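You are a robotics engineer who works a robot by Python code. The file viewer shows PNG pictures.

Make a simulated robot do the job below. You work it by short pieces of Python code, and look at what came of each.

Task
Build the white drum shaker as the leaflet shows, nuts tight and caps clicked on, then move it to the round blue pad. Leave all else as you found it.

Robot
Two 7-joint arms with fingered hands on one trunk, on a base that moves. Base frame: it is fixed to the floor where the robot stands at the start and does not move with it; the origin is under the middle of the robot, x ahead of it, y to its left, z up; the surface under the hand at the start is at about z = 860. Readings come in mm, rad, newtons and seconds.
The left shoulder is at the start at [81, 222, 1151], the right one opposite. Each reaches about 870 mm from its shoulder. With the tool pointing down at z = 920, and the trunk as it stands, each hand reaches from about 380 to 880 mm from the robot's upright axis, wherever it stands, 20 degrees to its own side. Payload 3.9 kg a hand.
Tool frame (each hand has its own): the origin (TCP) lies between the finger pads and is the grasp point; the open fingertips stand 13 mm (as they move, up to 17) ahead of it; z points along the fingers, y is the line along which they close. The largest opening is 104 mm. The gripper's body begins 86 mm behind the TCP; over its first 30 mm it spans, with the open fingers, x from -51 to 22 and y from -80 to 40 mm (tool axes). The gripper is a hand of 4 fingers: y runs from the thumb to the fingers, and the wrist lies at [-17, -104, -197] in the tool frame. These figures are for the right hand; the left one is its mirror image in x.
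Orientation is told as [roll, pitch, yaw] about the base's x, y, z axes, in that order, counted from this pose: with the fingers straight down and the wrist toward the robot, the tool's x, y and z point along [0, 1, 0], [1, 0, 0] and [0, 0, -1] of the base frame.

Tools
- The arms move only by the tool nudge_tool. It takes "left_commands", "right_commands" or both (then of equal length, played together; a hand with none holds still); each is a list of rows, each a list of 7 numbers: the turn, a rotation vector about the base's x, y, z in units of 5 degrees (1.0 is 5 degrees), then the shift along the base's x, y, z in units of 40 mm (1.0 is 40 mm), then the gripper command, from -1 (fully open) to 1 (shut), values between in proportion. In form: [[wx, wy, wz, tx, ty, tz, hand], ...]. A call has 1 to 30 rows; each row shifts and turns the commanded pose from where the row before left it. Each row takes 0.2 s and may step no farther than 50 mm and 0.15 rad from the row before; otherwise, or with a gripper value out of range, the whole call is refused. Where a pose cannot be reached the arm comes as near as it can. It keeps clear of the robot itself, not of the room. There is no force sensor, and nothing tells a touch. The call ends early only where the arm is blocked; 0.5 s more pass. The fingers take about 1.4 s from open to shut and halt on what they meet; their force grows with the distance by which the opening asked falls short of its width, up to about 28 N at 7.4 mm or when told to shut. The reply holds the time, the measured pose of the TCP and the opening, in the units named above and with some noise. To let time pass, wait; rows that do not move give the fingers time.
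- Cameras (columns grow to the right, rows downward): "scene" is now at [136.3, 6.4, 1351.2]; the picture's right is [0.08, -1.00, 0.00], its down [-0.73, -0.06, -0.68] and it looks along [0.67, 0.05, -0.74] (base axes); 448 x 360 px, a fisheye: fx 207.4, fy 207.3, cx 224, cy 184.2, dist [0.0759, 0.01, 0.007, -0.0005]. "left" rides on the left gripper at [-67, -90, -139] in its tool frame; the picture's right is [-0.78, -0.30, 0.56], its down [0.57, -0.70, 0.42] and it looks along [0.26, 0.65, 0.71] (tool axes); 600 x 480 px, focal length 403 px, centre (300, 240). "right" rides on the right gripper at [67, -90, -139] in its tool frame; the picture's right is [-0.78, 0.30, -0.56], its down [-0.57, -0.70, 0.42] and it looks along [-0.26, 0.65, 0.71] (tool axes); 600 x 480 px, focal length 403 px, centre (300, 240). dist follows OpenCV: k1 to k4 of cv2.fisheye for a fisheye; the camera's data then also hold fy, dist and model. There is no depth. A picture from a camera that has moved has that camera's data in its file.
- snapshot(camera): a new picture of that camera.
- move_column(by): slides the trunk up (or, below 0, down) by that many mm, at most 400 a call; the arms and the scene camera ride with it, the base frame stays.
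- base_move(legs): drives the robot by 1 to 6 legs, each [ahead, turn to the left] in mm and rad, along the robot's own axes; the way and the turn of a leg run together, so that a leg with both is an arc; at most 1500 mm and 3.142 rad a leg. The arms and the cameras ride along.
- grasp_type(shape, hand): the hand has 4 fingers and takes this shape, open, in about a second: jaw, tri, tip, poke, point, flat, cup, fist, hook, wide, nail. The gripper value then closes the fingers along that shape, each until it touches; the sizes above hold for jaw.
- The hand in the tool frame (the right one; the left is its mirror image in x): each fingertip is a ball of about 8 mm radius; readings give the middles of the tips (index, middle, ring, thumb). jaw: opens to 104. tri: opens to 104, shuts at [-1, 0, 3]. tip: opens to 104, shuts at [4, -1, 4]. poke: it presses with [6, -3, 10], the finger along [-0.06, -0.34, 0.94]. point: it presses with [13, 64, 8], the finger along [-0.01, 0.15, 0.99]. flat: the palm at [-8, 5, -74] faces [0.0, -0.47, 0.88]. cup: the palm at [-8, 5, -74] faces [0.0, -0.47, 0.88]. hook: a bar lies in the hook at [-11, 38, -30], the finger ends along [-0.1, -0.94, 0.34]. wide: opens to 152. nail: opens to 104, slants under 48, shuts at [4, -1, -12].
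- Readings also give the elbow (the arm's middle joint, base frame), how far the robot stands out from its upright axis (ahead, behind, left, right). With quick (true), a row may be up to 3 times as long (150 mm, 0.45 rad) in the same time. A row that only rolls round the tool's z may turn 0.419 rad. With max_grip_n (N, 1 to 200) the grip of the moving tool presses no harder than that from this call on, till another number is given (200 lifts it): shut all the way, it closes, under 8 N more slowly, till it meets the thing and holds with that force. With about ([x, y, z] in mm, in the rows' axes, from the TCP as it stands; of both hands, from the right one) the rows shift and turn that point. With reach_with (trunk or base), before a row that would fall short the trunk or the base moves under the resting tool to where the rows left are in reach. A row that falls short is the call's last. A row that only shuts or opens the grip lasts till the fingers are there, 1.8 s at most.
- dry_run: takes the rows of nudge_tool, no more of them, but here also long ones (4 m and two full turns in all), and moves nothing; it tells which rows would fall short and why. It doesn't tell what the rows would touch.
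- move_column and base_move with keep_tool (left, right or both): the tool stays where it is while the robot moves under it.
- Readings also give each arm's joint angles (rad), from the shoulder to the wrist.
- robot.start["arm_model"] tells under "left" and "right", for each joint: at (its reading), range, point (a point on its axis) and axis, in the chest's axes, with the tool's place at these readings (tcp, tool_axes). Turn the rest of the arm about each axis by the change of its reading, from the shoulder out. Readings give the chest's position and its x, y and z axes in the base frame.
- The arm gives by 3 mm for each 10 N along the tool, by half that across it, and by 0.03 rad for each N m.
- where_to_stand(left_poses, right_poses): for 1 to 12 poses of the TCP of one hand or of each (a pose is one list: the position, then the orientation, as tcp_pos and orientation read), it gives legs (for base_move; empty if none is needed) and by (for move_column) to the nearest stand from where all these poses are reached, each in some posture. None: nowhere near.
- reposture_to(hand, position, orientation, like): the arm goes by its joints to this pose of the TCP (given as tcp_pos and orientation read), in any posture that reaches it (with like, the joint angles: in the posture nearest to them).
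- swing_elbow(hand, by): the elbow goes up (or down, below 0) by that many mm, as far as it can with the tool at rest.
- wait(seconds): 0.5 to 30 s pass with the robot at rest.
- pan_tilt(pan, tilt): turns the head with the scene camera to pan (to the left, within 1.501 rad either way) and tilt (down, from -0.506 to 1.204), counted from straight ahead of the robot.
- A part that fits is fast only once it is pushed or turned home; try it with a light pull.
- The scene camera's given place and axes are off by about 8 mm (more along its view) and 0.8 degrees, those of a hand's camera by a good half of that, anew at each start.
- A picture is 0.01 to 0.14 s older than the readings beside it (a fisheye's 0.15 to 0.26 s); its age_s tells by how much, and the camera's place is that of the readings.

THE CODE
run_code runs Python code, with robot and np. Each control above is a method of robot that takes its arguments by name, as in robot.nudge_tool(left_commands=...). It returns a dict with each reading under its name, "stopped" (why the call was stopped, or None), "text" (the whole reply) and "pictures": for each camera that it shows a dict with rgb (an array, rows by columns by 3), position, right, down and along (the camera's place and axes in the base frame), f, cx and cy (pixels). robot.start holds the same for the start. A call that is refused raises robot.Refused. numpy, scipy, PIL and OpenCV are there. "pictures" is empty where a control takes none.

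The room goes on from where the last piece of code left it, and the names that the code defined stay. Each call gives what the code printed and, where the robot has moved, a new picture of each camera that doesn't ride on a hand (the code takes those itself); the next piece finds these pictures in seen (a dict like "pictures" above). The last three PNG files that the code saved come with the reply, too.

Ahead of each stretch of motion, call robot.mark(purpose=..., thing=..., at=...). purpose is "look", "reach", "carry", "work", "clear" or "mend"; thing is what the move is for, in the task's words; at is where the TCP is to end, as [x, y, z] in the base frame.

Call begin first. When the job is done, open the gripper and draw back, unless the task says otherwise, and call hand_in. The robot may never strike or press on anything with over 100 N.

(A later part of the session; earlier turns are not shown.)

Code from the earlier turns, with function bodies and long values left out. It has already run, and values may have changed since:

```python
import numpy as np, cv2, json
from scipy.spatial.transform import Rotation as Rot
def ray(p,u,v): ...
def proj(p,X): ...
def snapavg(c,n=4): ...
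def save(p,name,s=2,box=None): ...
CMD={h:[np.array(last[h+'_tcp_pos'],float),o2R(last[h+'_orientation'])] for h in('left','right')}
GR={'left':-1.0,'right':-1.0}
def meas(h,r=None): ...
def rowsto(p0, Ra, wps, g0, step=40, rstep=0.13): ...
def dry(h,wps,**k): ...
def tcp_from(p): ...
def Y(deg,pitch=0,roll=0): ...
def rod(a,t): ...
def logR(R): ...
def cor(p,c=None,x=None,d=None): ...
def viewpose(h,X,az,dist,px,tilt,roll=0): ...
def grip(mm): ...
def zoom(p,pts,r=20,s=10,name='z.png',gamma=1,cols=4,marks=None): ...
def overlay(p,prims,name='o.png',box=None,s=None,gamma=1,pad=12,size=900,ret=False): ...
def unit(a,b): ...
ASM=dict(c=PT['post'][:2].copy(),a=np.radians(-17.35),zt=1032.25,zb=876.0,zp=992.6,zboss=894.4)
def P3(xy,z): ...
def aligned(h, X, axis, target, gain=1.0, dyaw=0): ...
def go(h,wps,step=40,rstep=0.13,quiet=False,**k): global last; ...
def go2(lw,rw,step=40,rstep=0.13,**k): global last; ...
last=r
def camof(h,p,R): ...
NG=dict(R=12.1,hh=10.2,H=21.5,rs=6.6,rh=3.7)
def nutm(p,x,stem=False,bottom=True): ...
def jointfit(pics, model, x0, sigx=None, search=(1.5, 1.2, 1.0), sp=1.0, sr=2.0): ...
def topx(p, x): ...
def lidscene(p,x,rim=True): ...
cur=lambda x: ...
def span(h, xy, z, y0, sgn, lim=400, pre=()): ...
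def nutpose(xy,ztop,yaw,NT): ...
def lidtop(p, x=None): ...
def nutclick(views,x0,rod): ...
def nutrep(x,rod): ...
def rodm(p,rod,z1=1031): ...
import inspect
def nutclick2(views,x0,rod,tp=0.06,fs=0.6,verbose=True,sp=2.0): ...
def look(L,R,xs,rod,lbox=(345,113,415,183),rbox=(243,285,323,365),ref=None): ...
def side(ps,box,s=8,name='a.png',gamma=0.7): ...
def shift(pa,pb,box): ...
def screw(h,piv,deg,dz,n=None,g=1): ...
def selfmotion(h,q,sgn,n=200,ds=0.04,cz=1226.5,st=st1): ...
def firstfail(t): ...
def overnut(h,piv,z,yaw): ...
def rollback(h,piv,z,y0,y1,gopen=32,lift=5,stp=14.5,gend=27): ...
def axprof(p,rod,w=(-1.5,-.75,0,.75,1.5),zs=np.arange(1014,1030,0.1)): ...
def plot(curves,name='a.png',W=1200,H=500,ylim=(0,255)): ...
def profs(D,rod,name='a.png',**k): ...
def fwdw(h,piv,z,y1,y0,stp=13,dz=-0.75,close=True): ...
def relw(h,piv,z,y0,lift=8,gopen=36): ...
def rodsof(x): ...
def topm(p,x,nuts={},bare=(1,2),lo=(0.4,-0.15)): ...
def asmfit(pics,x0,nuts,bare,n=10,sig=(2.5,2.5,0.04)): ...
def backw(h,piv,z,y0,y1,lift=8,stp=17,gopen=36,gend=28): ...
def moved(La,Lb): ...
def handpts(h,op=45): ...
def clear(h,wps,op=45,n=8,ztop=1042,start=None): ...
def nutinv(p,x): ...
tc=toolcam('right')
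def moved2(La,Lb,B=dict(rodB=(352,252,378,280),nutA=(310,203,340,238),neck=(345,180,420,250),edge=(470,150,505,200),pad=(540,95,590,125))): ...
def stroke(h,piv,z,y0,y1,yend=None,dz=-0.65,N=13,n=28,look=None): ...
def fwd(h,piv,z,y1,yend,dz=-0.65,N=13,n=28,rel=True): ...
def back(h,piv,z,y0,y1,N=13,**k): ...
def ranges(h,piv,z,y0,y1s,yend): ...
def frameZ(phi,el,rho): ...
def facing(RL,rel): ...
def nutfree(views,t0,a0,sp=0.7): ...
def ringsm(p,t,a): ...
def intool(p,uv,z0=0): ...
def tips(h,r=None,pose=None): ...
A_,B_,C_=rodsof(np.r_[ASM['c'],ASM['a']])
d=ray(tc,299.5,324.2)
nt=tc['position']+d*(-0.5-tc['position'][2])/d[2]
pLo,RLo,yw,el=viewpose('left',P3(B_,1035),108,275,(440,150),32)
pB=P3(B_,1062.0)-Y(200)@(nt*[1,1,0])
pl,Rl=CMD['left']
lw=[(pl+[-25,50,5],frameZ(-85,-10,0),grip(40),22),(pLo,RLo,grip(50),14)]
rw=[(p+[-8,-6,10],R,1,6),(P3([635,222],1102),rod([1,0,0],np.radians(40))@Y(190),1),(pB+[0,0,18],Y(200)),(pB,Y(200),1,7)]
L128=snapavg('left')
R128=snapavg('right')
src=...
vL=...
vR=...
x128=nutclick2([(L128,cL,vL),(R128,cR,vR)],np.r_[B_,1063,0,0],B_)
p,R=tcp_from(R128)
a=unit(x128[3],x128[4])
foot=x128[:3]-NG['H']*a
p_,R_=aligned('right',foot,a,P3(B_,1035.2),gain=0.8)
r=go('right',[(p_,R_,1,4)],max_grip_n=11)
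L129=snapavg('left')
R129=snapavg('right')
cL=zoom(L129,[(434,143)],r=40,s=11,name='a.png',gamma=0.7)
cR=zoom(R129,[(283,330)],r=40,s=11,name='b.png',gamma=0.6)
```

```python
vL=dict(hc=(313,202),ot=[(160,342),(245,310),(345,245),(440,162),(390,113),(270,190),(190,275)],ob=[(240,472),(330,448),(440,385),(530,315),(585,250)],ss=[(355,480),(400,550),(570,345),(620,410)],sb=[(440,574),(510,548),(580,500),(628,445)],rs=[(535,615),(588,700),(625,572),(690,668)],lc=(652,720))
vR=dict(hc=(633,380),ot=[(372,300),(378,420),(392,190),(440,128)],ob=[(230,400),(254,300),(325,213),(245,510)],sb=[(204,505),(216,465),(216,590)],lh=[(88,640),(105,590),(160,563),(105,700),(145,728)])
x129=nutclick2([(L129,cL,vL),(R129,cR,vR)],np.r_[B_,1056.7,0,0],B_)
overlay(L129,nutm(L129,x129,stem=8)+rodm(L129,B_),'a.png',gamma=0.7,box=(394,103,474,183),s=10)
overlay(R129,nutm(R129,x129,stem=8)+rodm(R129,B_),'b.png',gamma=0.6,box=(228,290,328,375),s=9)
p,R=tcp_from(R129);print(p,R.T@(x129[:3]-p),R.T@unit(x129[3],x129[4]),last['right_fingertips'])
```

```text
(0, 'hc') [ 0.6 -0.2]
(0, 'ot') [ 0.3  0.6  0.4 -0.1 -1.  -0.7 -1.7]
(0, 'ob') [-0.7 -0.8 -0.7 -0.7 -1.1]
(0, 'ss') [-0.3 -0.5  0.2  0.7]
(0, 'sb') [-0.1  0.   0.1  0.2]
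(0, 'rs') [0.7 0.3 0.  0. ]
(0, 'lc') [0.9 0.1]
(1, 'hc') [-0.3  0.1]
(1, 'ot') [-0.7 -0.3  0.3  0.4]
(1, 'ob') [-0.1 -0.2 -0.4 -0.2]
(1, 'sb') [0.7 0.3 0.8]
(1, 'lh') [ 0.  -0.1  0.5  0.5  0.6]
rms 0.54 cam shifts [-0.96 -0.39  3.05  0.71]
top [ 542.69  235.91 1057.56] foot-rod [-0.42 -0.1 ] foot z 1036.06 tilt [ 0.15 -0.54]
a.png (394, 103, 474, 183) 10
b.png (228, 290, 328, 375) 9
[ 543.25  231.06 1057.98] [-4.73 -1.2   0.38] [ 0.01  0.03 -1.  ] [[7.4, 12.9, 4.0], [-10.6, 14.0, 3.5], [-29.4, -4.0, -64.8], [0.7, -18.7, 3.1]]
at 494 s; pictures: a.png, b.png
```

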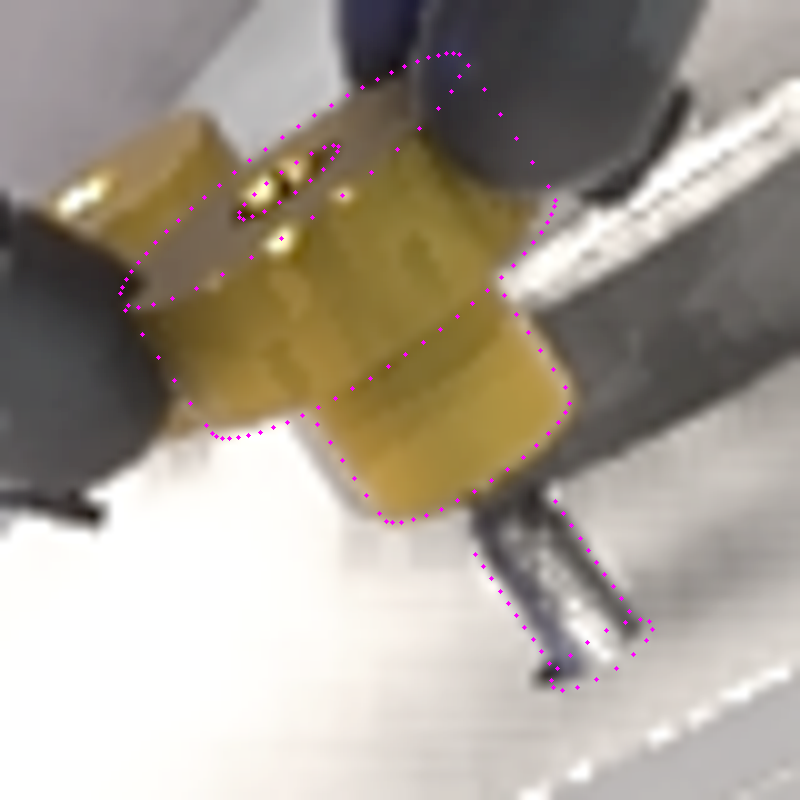

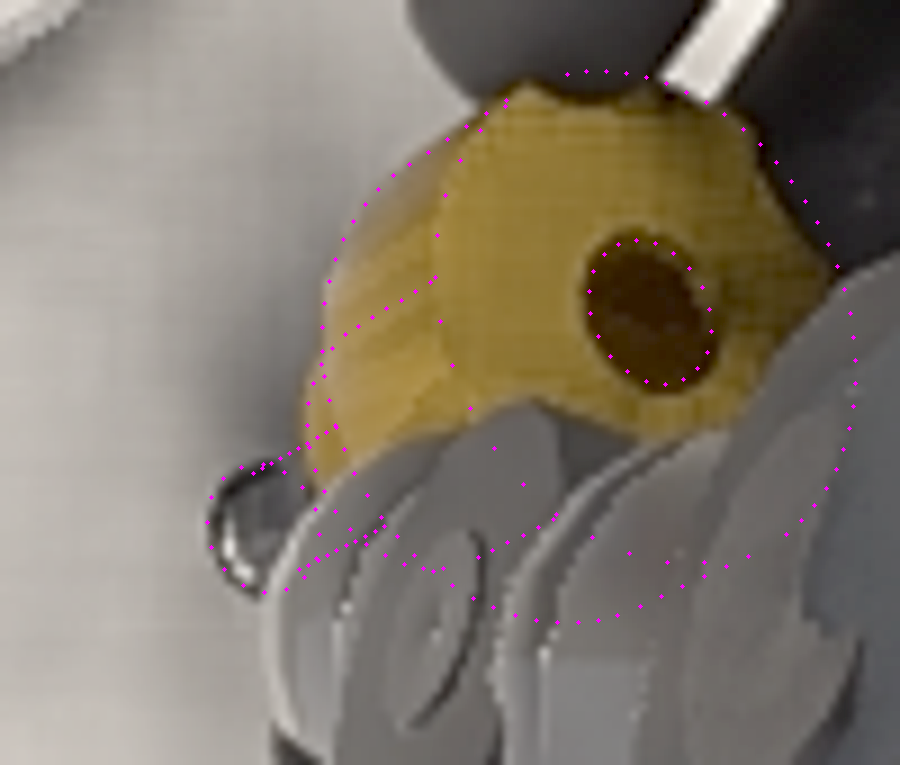

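```python
p0,Rq=CMD['right']
r=go('right',[(p0+[0.4,0.1,-7],Rq,1,1.5)],max_grip_n=11)
R130=snapavg('right');s=shift(R129,R130,(290,310,312,336));print(s)
if np.abs(s[0]).max()<1.0:
    r=go('right',[(p0+[0.4,0.1,-13.2],Rq,1,1.5)],max_grip_n=11)
L130=snapavg('left');R130=snapavg('right');print(shift(R129,R130,(290,310,312,336)))
side([L129,L130],(404,113,474,183),10,'a.png');side([R129,R130],(243,285,323,365),9,'b.png',0.6)
L130['dp']=L129['dp'].copy();profs(dict(L130=L130),B_,'c.png')
```

```text
right pos [ 542.2  230.5 1052.3] ori [0.001, -0.032, -2.783] open 15.0 err [-2.08  0.17  3.14] rerr 0.012
(array([-0.02,  0.04]), 0.983)
right pos [ 542.5  232.1 1046.9] ori [-0.001, -0.032, -2.783] open 14.9 err [-1.78  1.77  3.94] rerr 0.013
(array([0.9 , 0.33]), 0.976)
elev 20.466797048347914
at 497 s; pictures: scene, a.png, b.png, c.png
```

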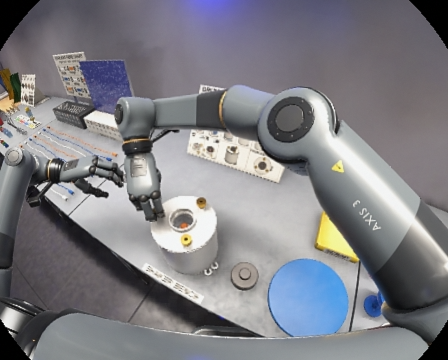

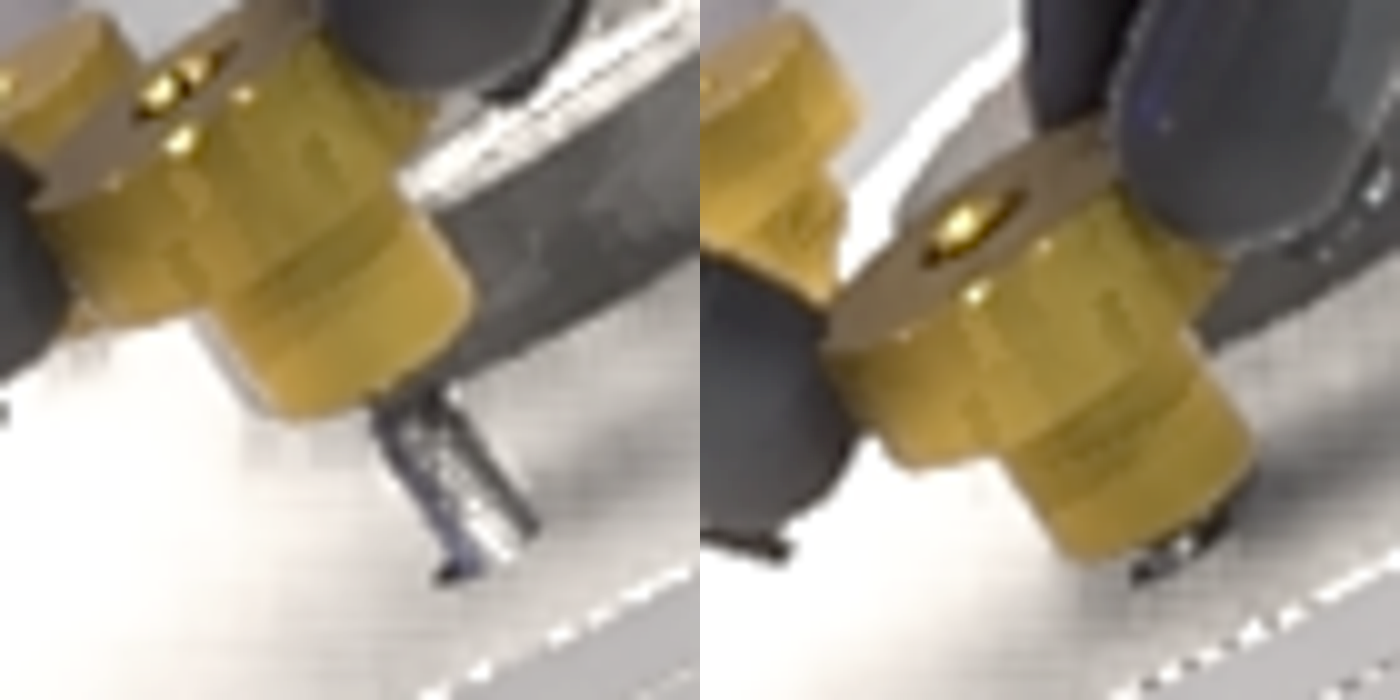

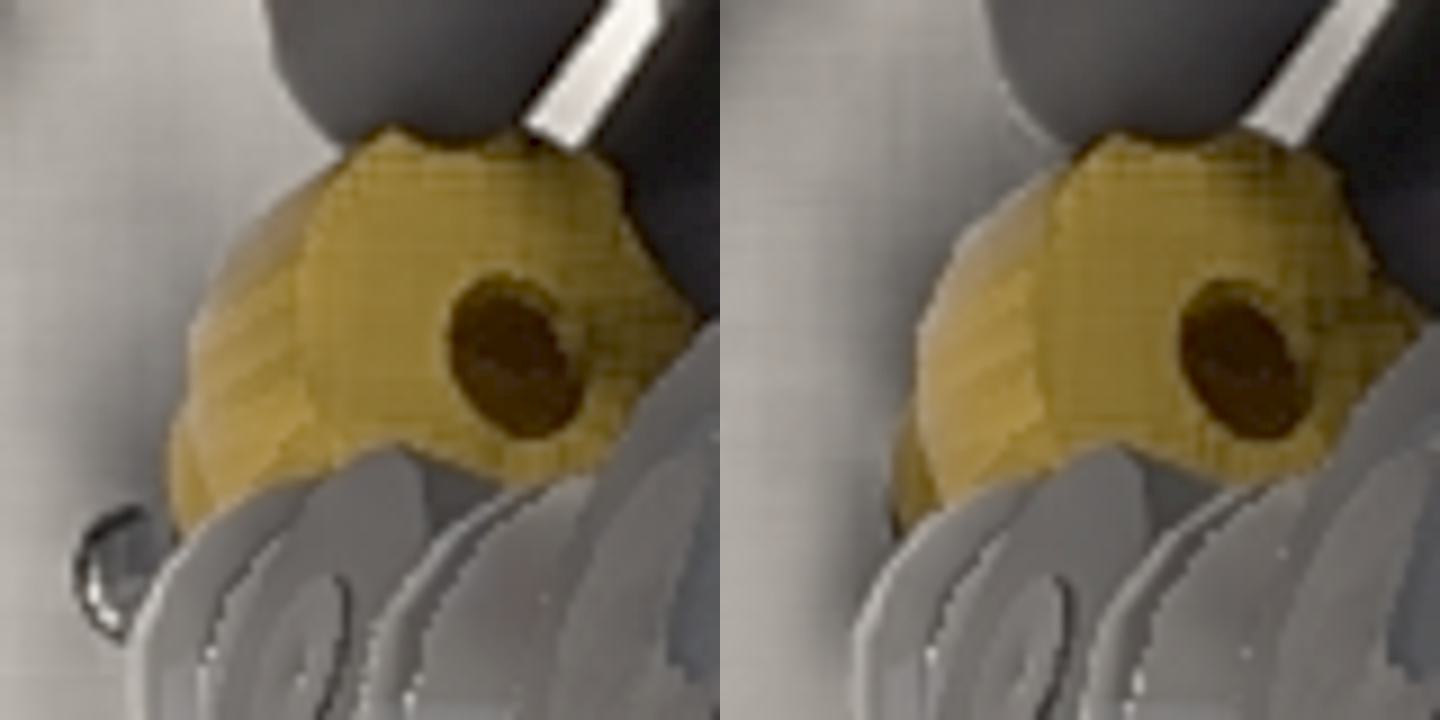

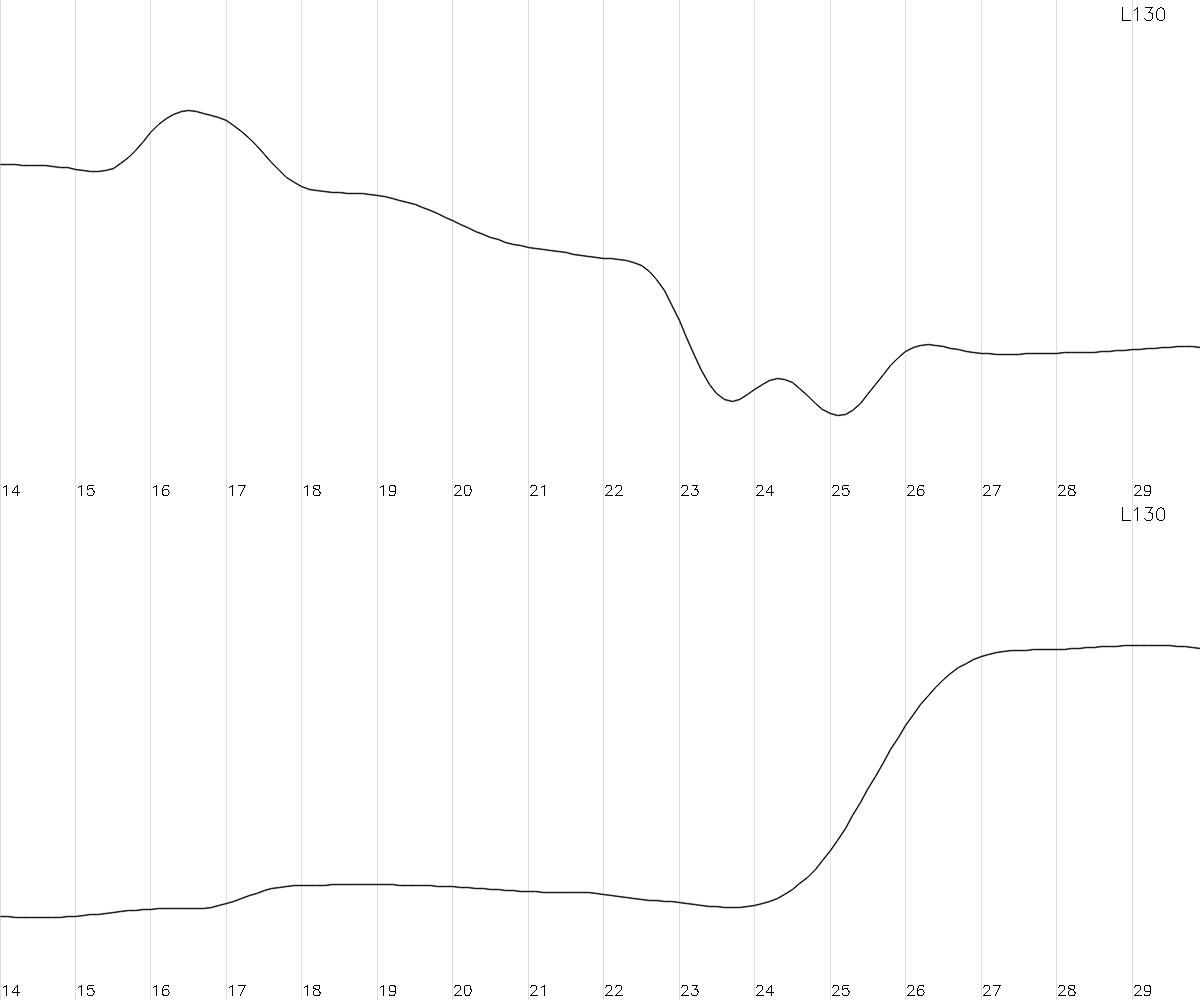

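```python
pivB=np.array([544.6,234.0])
for deg in (245,235,225,200,170,130):
    f=firstfail(dry('right',screw('right',pivB,deg+8,-0.6,n=30)));print(deg,f)
    if f is None:break
if f is None:
    w=screw('right',pivB,deg,-0.6,n=29);p,R=w[-1][:2];w.append((p,R,grip(36)))
    robot.mark(purpose='work',thing='brass thumb nut',at=[float(v) for v in p])
    r=go('right',w,rstep=0.149,max_grip_n=13);print(r['right_joint angles'],r['right_elbow']);turnB=deg;yeB=200-deg
L131=snapavg('left');R131=snapavg('right')
BB=dict(nutC=(512,34,556,76),edge=(376,175,410,210),edge2=(560,50,586,95),base=(480,320,560,350))
moved2(L130,L131,BB)
side([L130,L131],(404,113,474,183),10,'a.png');save(R131,'b.png',1.5)
L131['dp']=L129['dp'].copy();profs(dict(L130=L130,L131=L131),B_,'c.png')
```

```text
245 None
right pos [ 547.4  234.3 1044.8] ori [0.003, -0.039, -0.729] open 35.8 err [-0.66 -0.96  2.44] rerr 0.057
[2.082, 0.044, -1.562, 1.627, 1.693, -1.768, 2.737] [499.2, -33.8, 1352.9]
[('nutC', array([0.62, 0.  ]), 0.958), ('edge', array([-0.1,  0.9]), 0.889), ('edge2', array([ 0.69, -0.44]), 0.956), ('base', array([1.03, 0.84]), 0.875)]
elev 20.383155887316846
at 505 s; pictures: scene, a.png, b.png, c.png
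```

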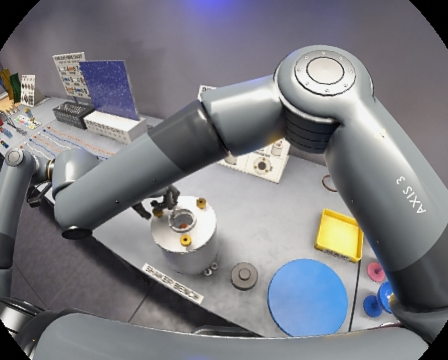

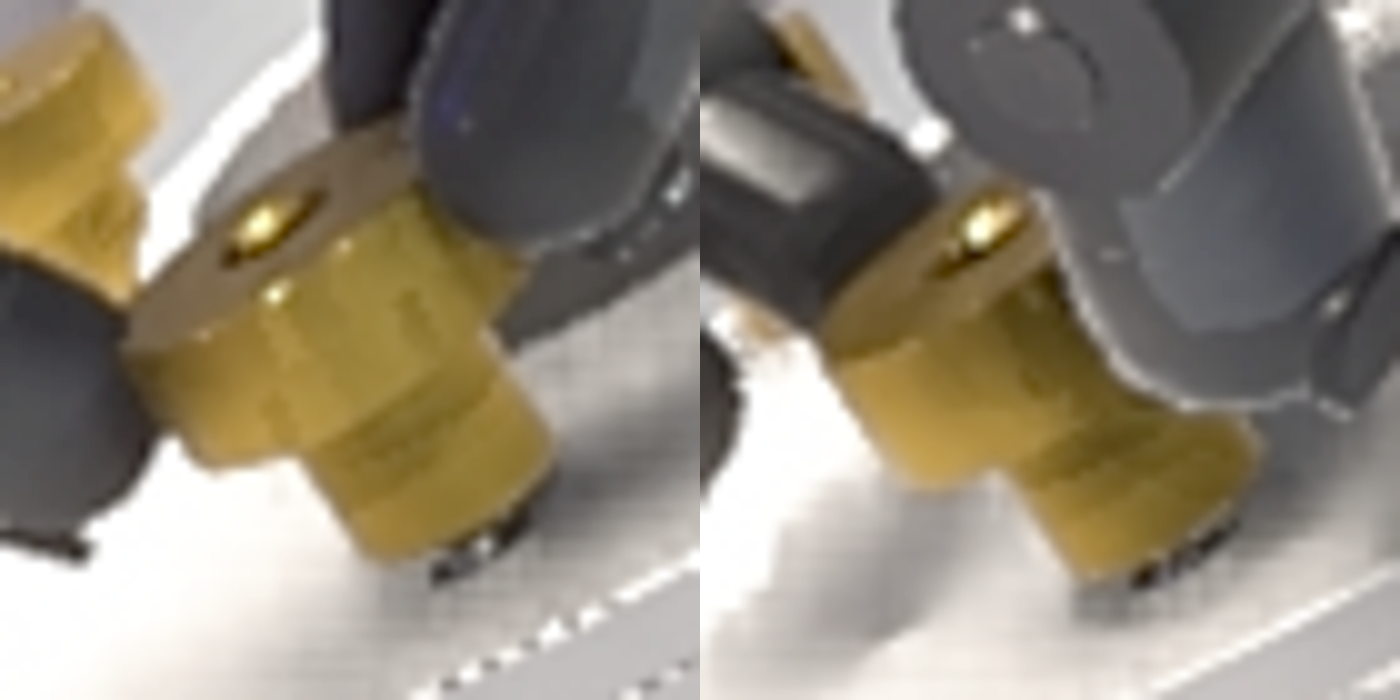

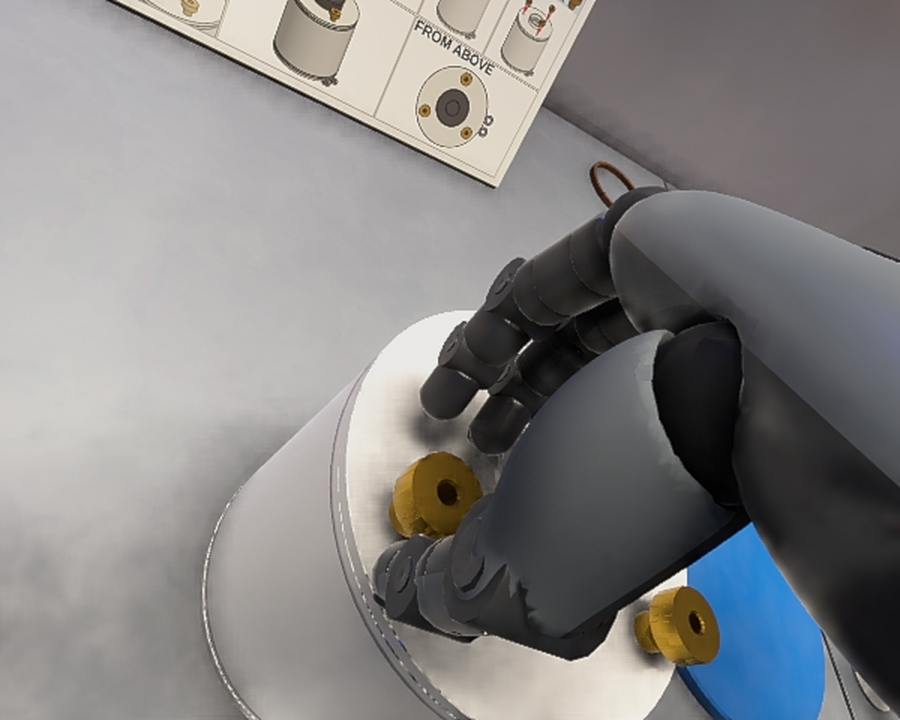

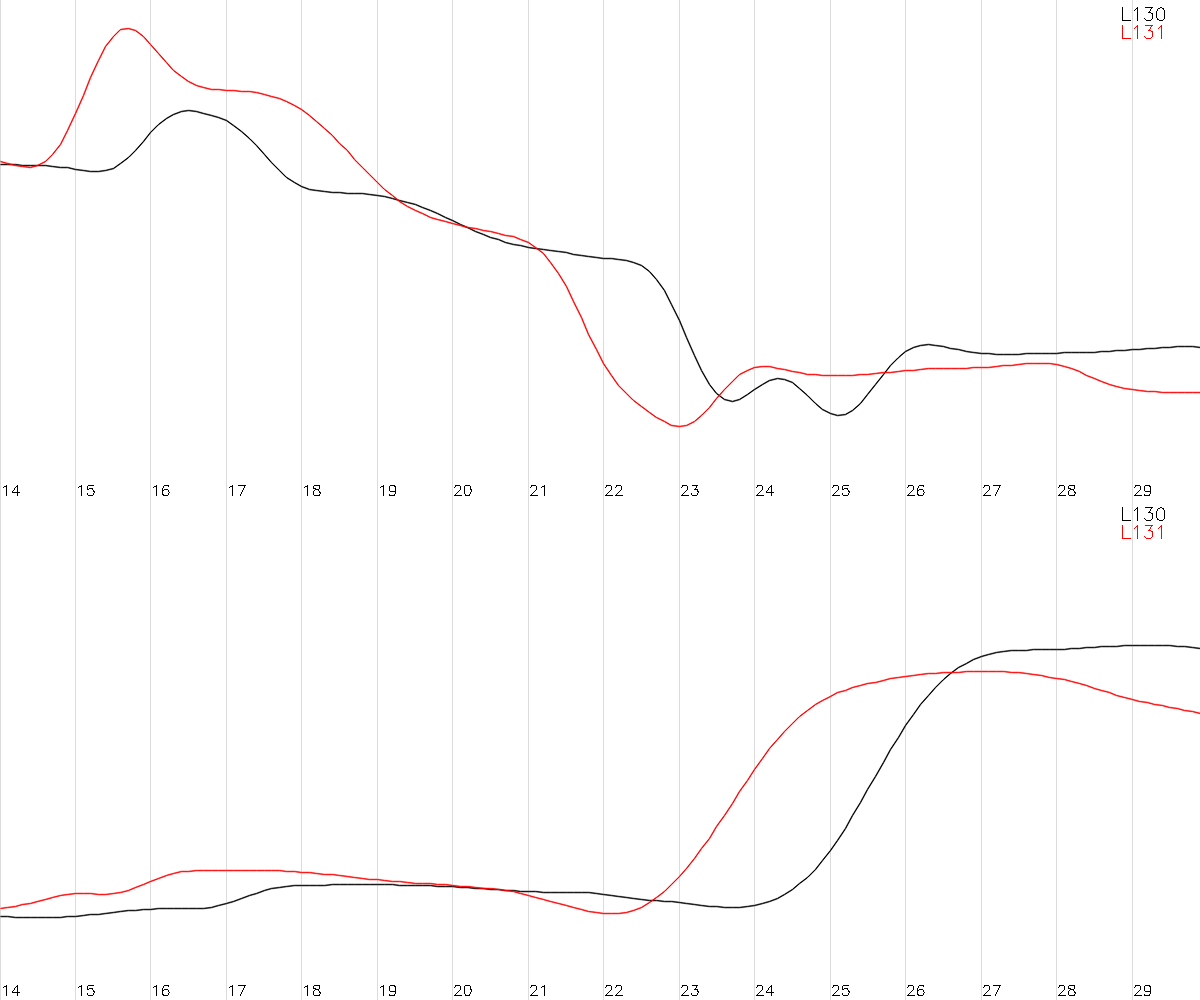

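```python
robot.mark(purpose='reach',thing='drum (to hold it)',at=[float(ASM['c'][0]),float(ASM['c'][1])+12,965.])
r=robot.grasp_type(shape='wide',hand='left');last=r;GR['left']=-1
print(r['left_opening'],r['left_fingertips'],r['right_orientation'],r['right_tcp_pos'])
L132=snapavg('left');S132=snapavg('scene');save(L132,'a.png',1.5)
```

```text
150.0 [[-15.1, 81.4, -14.2], [11.0, 80.8, -10.3], [36.4, 73.1, -10.7], [-0.4, -82.8, -13.2]] [0.003, -0.039, -0.729] [547.4, 234.6, 1044.8]
at 506 s; pictures: scene, a.png
```

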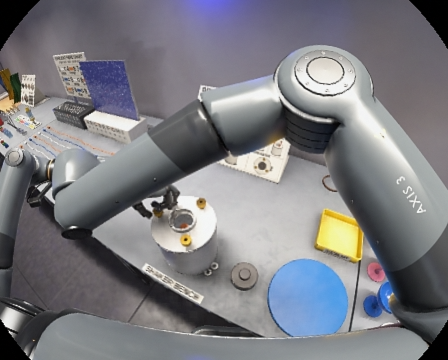

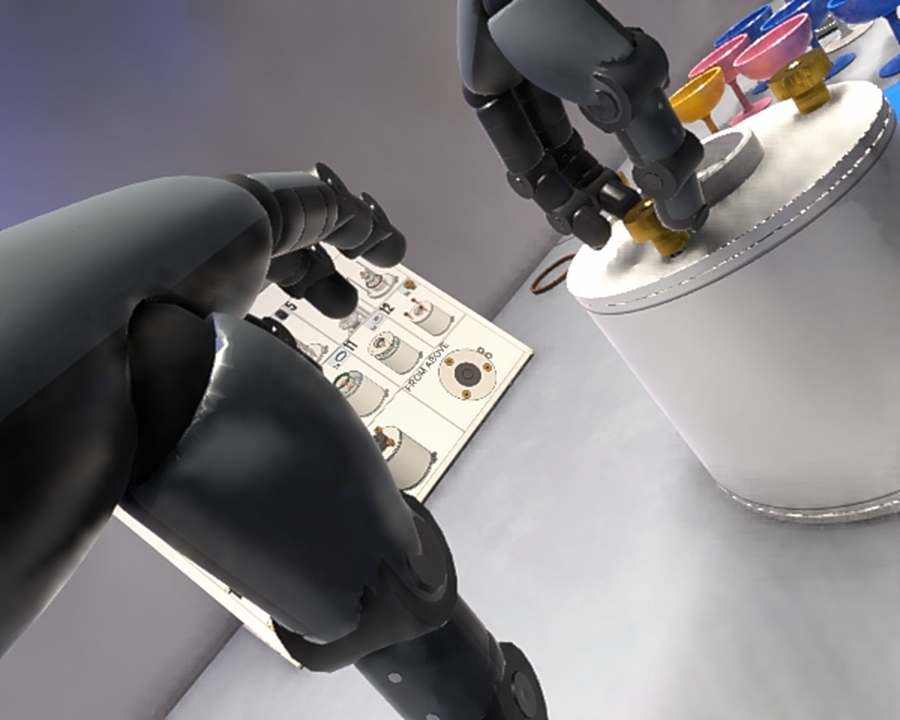

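```python
def sidepose(h,c,al,tau,z,hc,yc=0):
    u=np.array([np.cos(np.radians(al)),np.sin(np.radians(al)),0]);zt=-u*np.cos(np.radians(tau))-np.array([0,0,np.sin(np.radians(tau))])
    y=np.cross([0,0,1.],-u)*(1 if h=='left' else -1);R=np.c_[np.cross(y,zt),y,zt]
    return P3(c,z)+u*hc-y*yc,R
WT=np.array(r['left_fingertips'])
for al in (55,65,75):
    ph,Rh=sidepose('left',ASM['c'],al,22,938,25,-1.5);pp=sidepose('left',ASM['c'],al,22,945,110,-1.5)[0]
    T=ph+WT@Rh.T;print(al,ph,(np.linalg.norm(T[:,:2]-ASM['c'],axis=1)-87.5).round(1),T[:,2].round(),camof('left',ph,Rh)['position'],proj(camof('left',ph,Rh),[P3(B_,1030),P3(C_,1030)]).round())
    lw=[(pp+[15,45,25],Rh),(pp,Rh),(ph,Rh)];n=len(rowsto(*CMD['left'],lw,-1,150,0.4)[0])
    rw=[(CMD['right'][0]+[0,0,8],Y(-42))]*n+[overnut('right',pivB,1046,y) for y in np.linspace(-20,200,10)]+[overnut('right',pivB,1042,y) for y in np.linspace(180,-55,30-n-10)]
    print('  ',go2(lw,rw,step=150,rstep=0.6,dry=True).split('\n')[:2])
```

```text
55 [553.87 194.02 938.  ] [1.5 3.4 1.5 1.9] [957. 932. 908. 943.] [ 537.52  326.71 1046.93] [[448. 169.]
 [622. 249.]]
   ['every row is in reach', 'left fingertips at the last pose, as now bent (base frame): [[623.0, 155.0, 958.0], [627.0, 162.0, 933.0], [626.0, 174.0, 910.0], [491.0, 254.0, 944.0]]']
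65 [550.22 196.42 938.  ] [1.5 3.4 1.5 1.9] [957. 932. 908. 943.] [ 511.09  324.26 1046.93] [[412. 137.]
 [637. 265.]]
   ['every row is in reach', 'left fingertips at the last pose, as now bent (base frame): [[626.0, 171.0, 958.0], [628.0, 178.0, 933.0], [625.0, 190.0, 910.0], [479.0, 245.0, 944.0]]']
75 [546.22 198.16 938.  ] [1.5 3.4 1.5 1.9] [957. 932. 908. 943.] [ 485.48  317.26 1046.93] [[382. 109.]
 [649. 279.]]
   ['every row is in reach', 'left fingertips at the last pose, as now bent (base frame): [[626.0, 186.0, 958.0], [626.0, 193.0, 933.0], [621.0, 204.0, 910.0], [468.0, 234.0, 944.0]]']
at 506 s; pictures: scene
```

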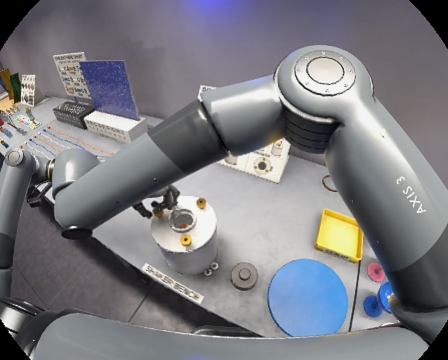

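```python
al=60;ph,Rh=sidepose('left',ASM['c'],al,22,938,33,-1.5);pp=sidepose('left',ASM['c'],al,22,945,110,-1.5)[0]
lw=[(pp+[15,50,35],Rot.from_rotvec(0.25*logR(CMD['left'][1]@Rh.T)).as_matrix()@Rh,-1),(pp,Rh,-1),(sidepose('left',ASM['c'],al,22,938,55,-1.5)[0],Rh,-1,20),(ph,Rh,-1,8)]
p0,R0_=CMD['left']
for s_ in np.linspace(0,1,6):
    q=p0+(lw[0][0]-p0)*s_;Q=Rot.from_rotvec(s_*logR(lw[0][1]@R0_.T)).as_matrix()@R0_;T=q+WT@Q.T;print((np.linalg.norm(T[:,:2]-ASM['c'],axis=1)-87.5).round(),T[:,2].round())
print(firstfail(dry('left',lw)))
r=go('left',lw,rstep=0.13,max_grip_n=8)
L133=snapavg('left');R133=snapavg('right');S133=snapavg('scene');save(L133,'a.png',1.5);save(R133,'b.png',1.5);print(r['left_fingertips'],r['left_joint angles'])
```

```text
[ 69.  88. 113. 190.] [1106. 1103. 1099. 1018.]
[ 68.  89. 114. 174.] [1092. 1084. 1076. 1006.]
[ 70.  91. 114. 158.] [1076. 1064. 1051.  996.]
[ 74.  93. 114. 143.] [1058. 1041. 1025.  987.]
[ 78.  95. 113. 127.] [1038. 1018.  999.  979.]
[ 83.  96. 110. 112.] [1016.  993.  971.  972.]
None
left pos [554.  206.  939.9] ori [-1.191, -0.003, -0.526] open 151.7 err [-2.1   3.77  1.9 ] rerr 0.006
[[-15.1, 81.4, -14.2], [11.6, 83.7, -13.1], [36.9, 84.2, -16.8], [-0.3, -84.0, -15.0]] [-0.023, 0.967, -0.18, 1.932, 2.161, -1.157, -0.054]
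at 510 s; pictures: scene, a.png, b.png
```

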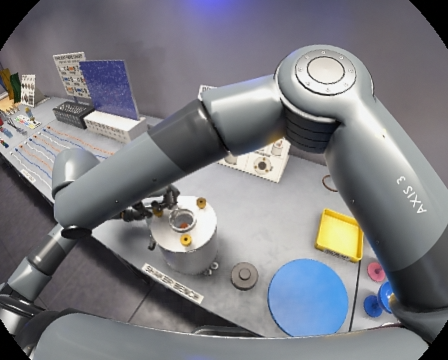

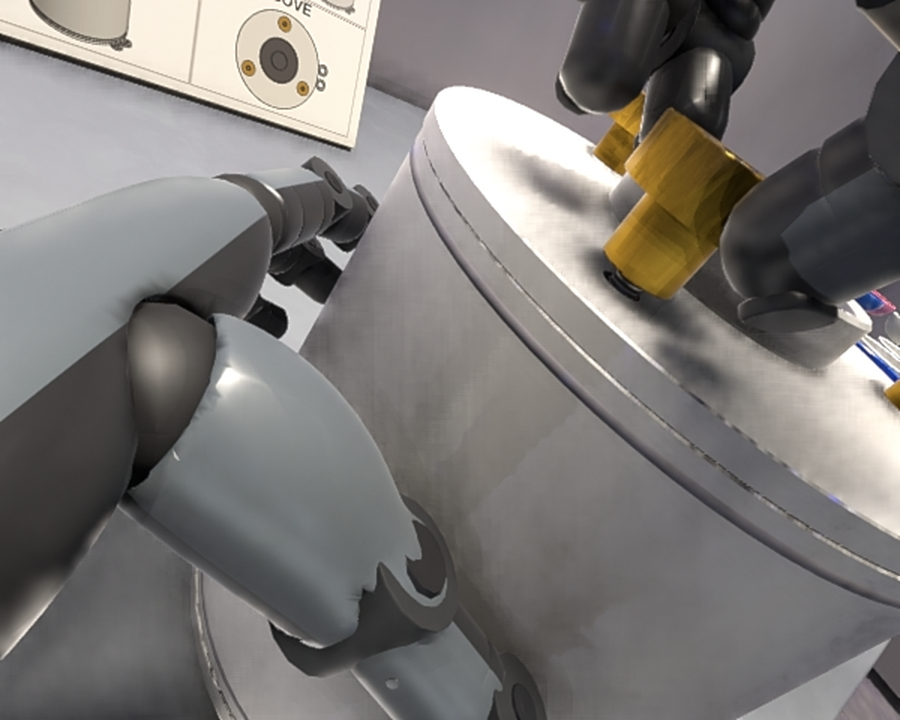

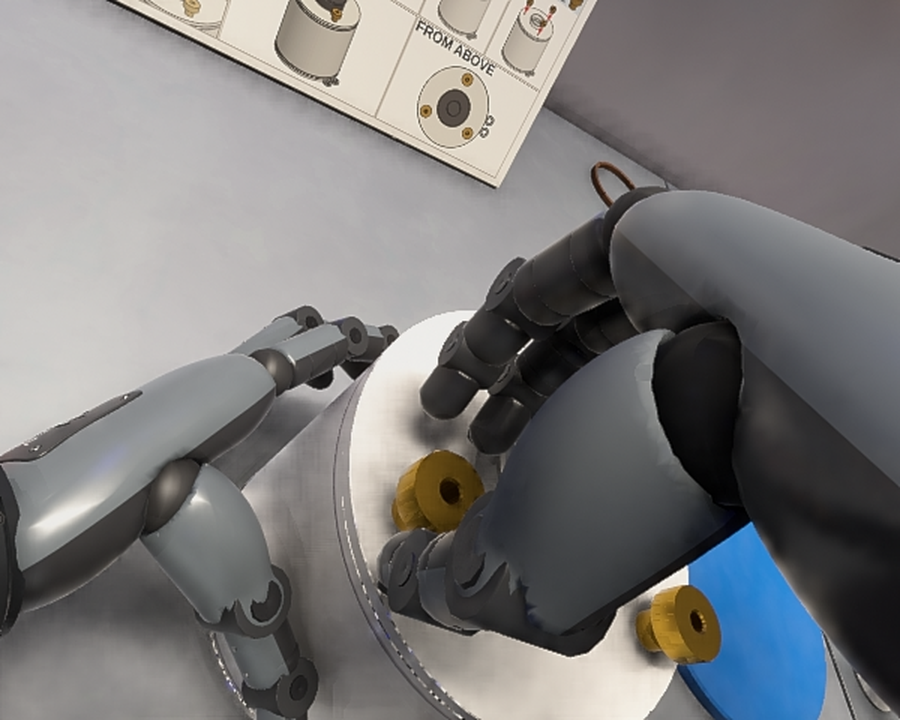

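```python
T=tips('left');print((np.linalg.norm(T[:,:2]-ASM['c'],axis=1)-87.5).round(1))
t,Q=meas('left');WT=np.array(last['left_fingertips']);err=np.array([-1.7,2.8,1.0])
for hc in (28,25,22):
    for yc in (-1.5,0,-3):
        q,_=sidepose('left',ASM['c'],al,22,938,hc,yc);T=q+WT@Rh.T;print(hc,yc,(np.linalg.norm(T[:,:2]-ASM['c'],axis=1)-87.5).round(1))
ph=sidepose('left',ASM['c'],al,22,938,19,-1.0)[0]-err
robot.mark(purpose='work',thing='drum (hold it still)',at=[float(v) for v in ph])
r=go('left',[(ph,Rh,-1,5),(ph,Rh,1)]+[(ph,Rh,1)]*3,max_grip_n=8)
L134=snapavg('left');R134=snapavg('right');save(L134,'a.png',1.5);save(R134,'b.png',1.5);print(r['left_fingertips'])
print(shift(R133,R134,(425,390,482,445)),shift(R133,R134,(270,300,318,350)),shift(R133,R134,(275,40,330,100)))
T=tips('left');print((np.linalg.norm(T[:,:2]-ASM['c'],axis=1)-87.5).round(1))
```

```text
[ 2.4  8.9 16.8 11.8]
28 -1.5 [ 2.7  8.6 15.6  5. ]
28 0 [ 1.3  7.3 14.4  6.3]
28 -3 [ 4.1  9.9 16.9  3.6]
25 -1.5 [ 1.5  7.3 14.   3.7]
25 0 [ 0.2  5.9 12.7  5. ]
25 -3 [ 2.9  8.6 15.3  2.3]
22 -1.5 [ 0.5  6.  12.4  2.4]
22 0 [-0.9  4.6 11.1  3.8]
22 -3 [ 1.9  7.4 13.7  1.1]
left pos [552.  192.6 936.6] ori [-1.189, 0.003, -0.518] open 144.5 err [ 1.63  5.05 -0.4 ] rerr 0.007
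[[-14.9, 78.8, -11.4], [10.9, 77.0, -5.8], [36.6, 71.7, -6.3], [0.4, -84.5, -13.9]]
Traceback (most recent call last):
  File "code291", line 10, in <module>
    print(shift(R133,R134,(425,390,482,445)),shift(R133,R134,(270,300,318,350)),shift(R133,R134,(275,40,330,100)))
          ~~~~~^^^^^^^^^^^^^^^^^^^^^^^^^^^^^
  File "code214", line 13, in shift
    return np.array([i-m+sub(*S[j,i-1:i+2]),j-m+sub(*S[j-1:j+2,i])]).round(2),round(float(S.max()),3)
                         ~~~^^^^^^^^^^^^^^^
TypeError: shift.<locals>.<lambda>() missing 1 required positional argument: 'r_'
at 513 s; pictures: scene, a.png, b.png
```

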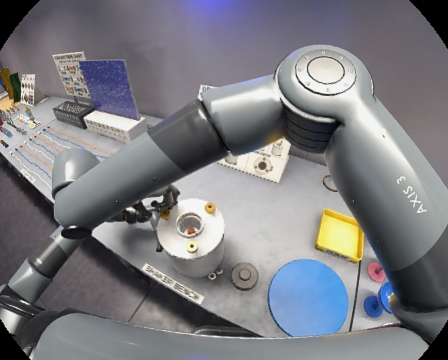

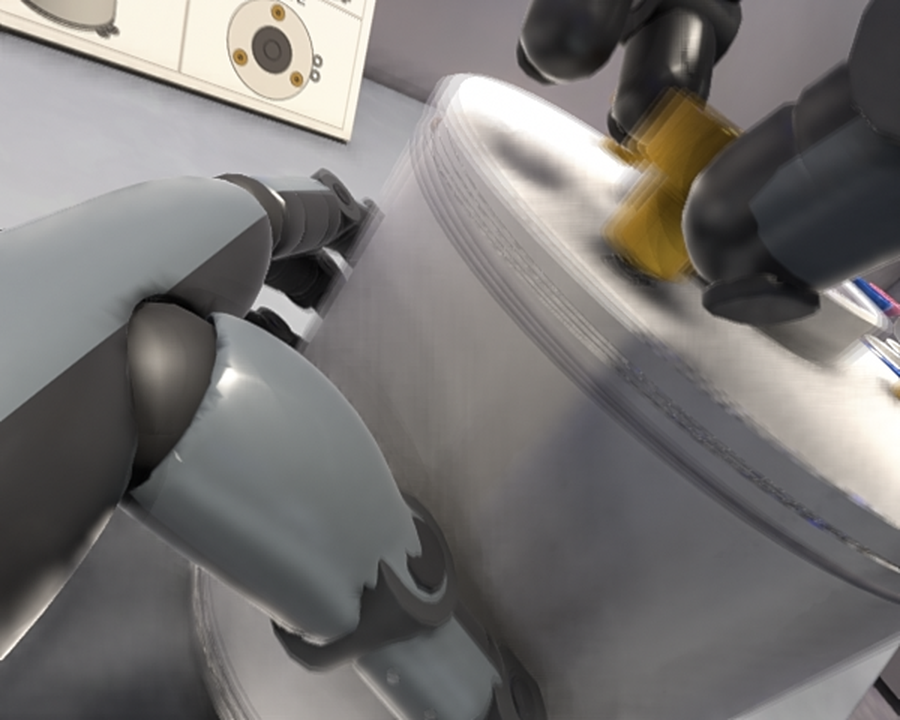

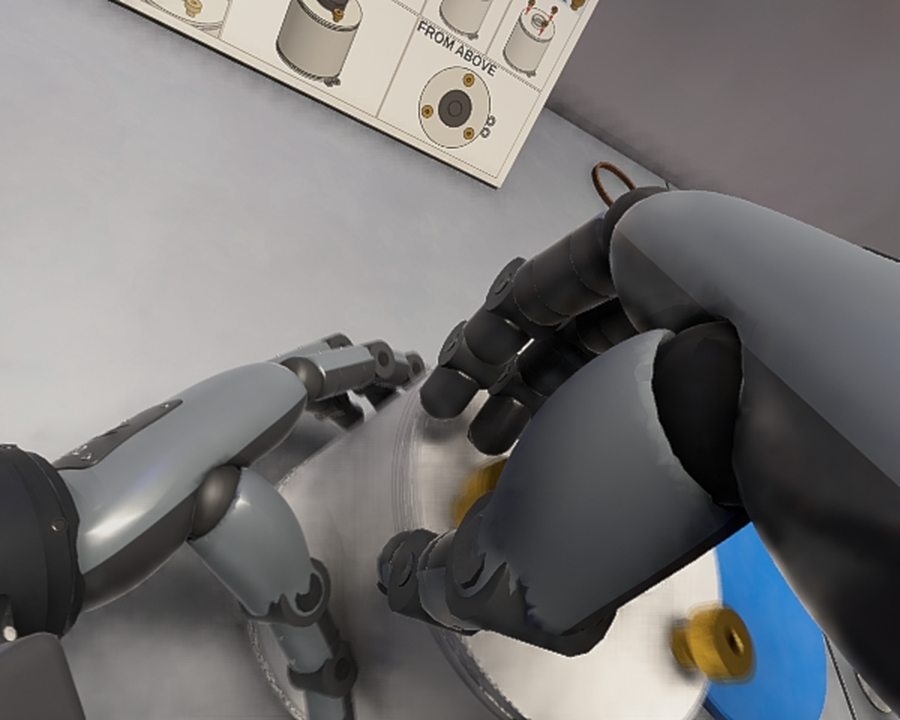

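```python
robot.mark(purpose='mend',thing='drum',at=[float(v) for v in CMD['left'][0]])
print(last['left_opening'])
r=go('left',[(CMD['left'][0],CMD['left'][1],-1)],max_grip_n=8)
print(r['text'])
L135=snapavg('left');R135=snapavg('right');S135=snapavg('scene');save(L135,'a.png',1.5);save(R135,'b.png',1.5);save(S135,'c.png',5,box=(100,140,280,320))
```

```text
144.5
left pos [549.3 189.1 936.9] ori [-1.19, -0.003, -0.525] open 151.3 err [-1.07  1.55 -0.1 ] rerr 0.005
time_s: 514.4
left_tcp_pos: [549.3, 189.1, 936.9]
left_orientation: [-1.19, -0.003, -0.525]
left_opening: 151.3
left_shape: wide
left_fingertips: [[-14.6, 82.7, -13.8], [11.3, 84.8, -13.2], [37.6, 83.2, -17.2], [0.4, -84.5, -13.9]]
left_joint angles: [-0.033, 0.96, -0.199, 1.974, 2.136, -1.122, -0.035]
left_elbow: [210.2, 473.6, 1055.1]
right_tcp_pos: [548.3, 234.9, 1045.0]
right_orientation: [0.003, -0.039, -0.729]
right_opening: 37.2
right_shape: tri
right_fingertips: [[9.1, 25.7, 2.8], [-10.9, 26.9, 3.8], [-30.9, -7.7, -54.0], [-0.1, -25.9, 3.6]]
right_joint angles: [2.084, 0.045, -1.56, 1.627, 1.693, -1.768, 2.735]
right_elbow: [499.1, -35.5, 1354.2]
left joints allow a turn about the tool's z of: [1.745, -1.047]
trunk travel left (down, up): [-679.0, 261.0]
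robot x, y, heading: [169.2, 14.0, 0.099]
stands out: [508.0, 235.0, 536.0, 297.0]
chest position: [168.1, 11.7, 1226.2]
chest axes: [[0.9952, 0.0975, -0.0006], [-0.0975, 0.9952, -0.0003], [0.0005, 0.0004, 1.0]]
head pan, tilt: [0.077, 0.829]
at 514 s; pictures: scene, a.png, b.png, c.png
```

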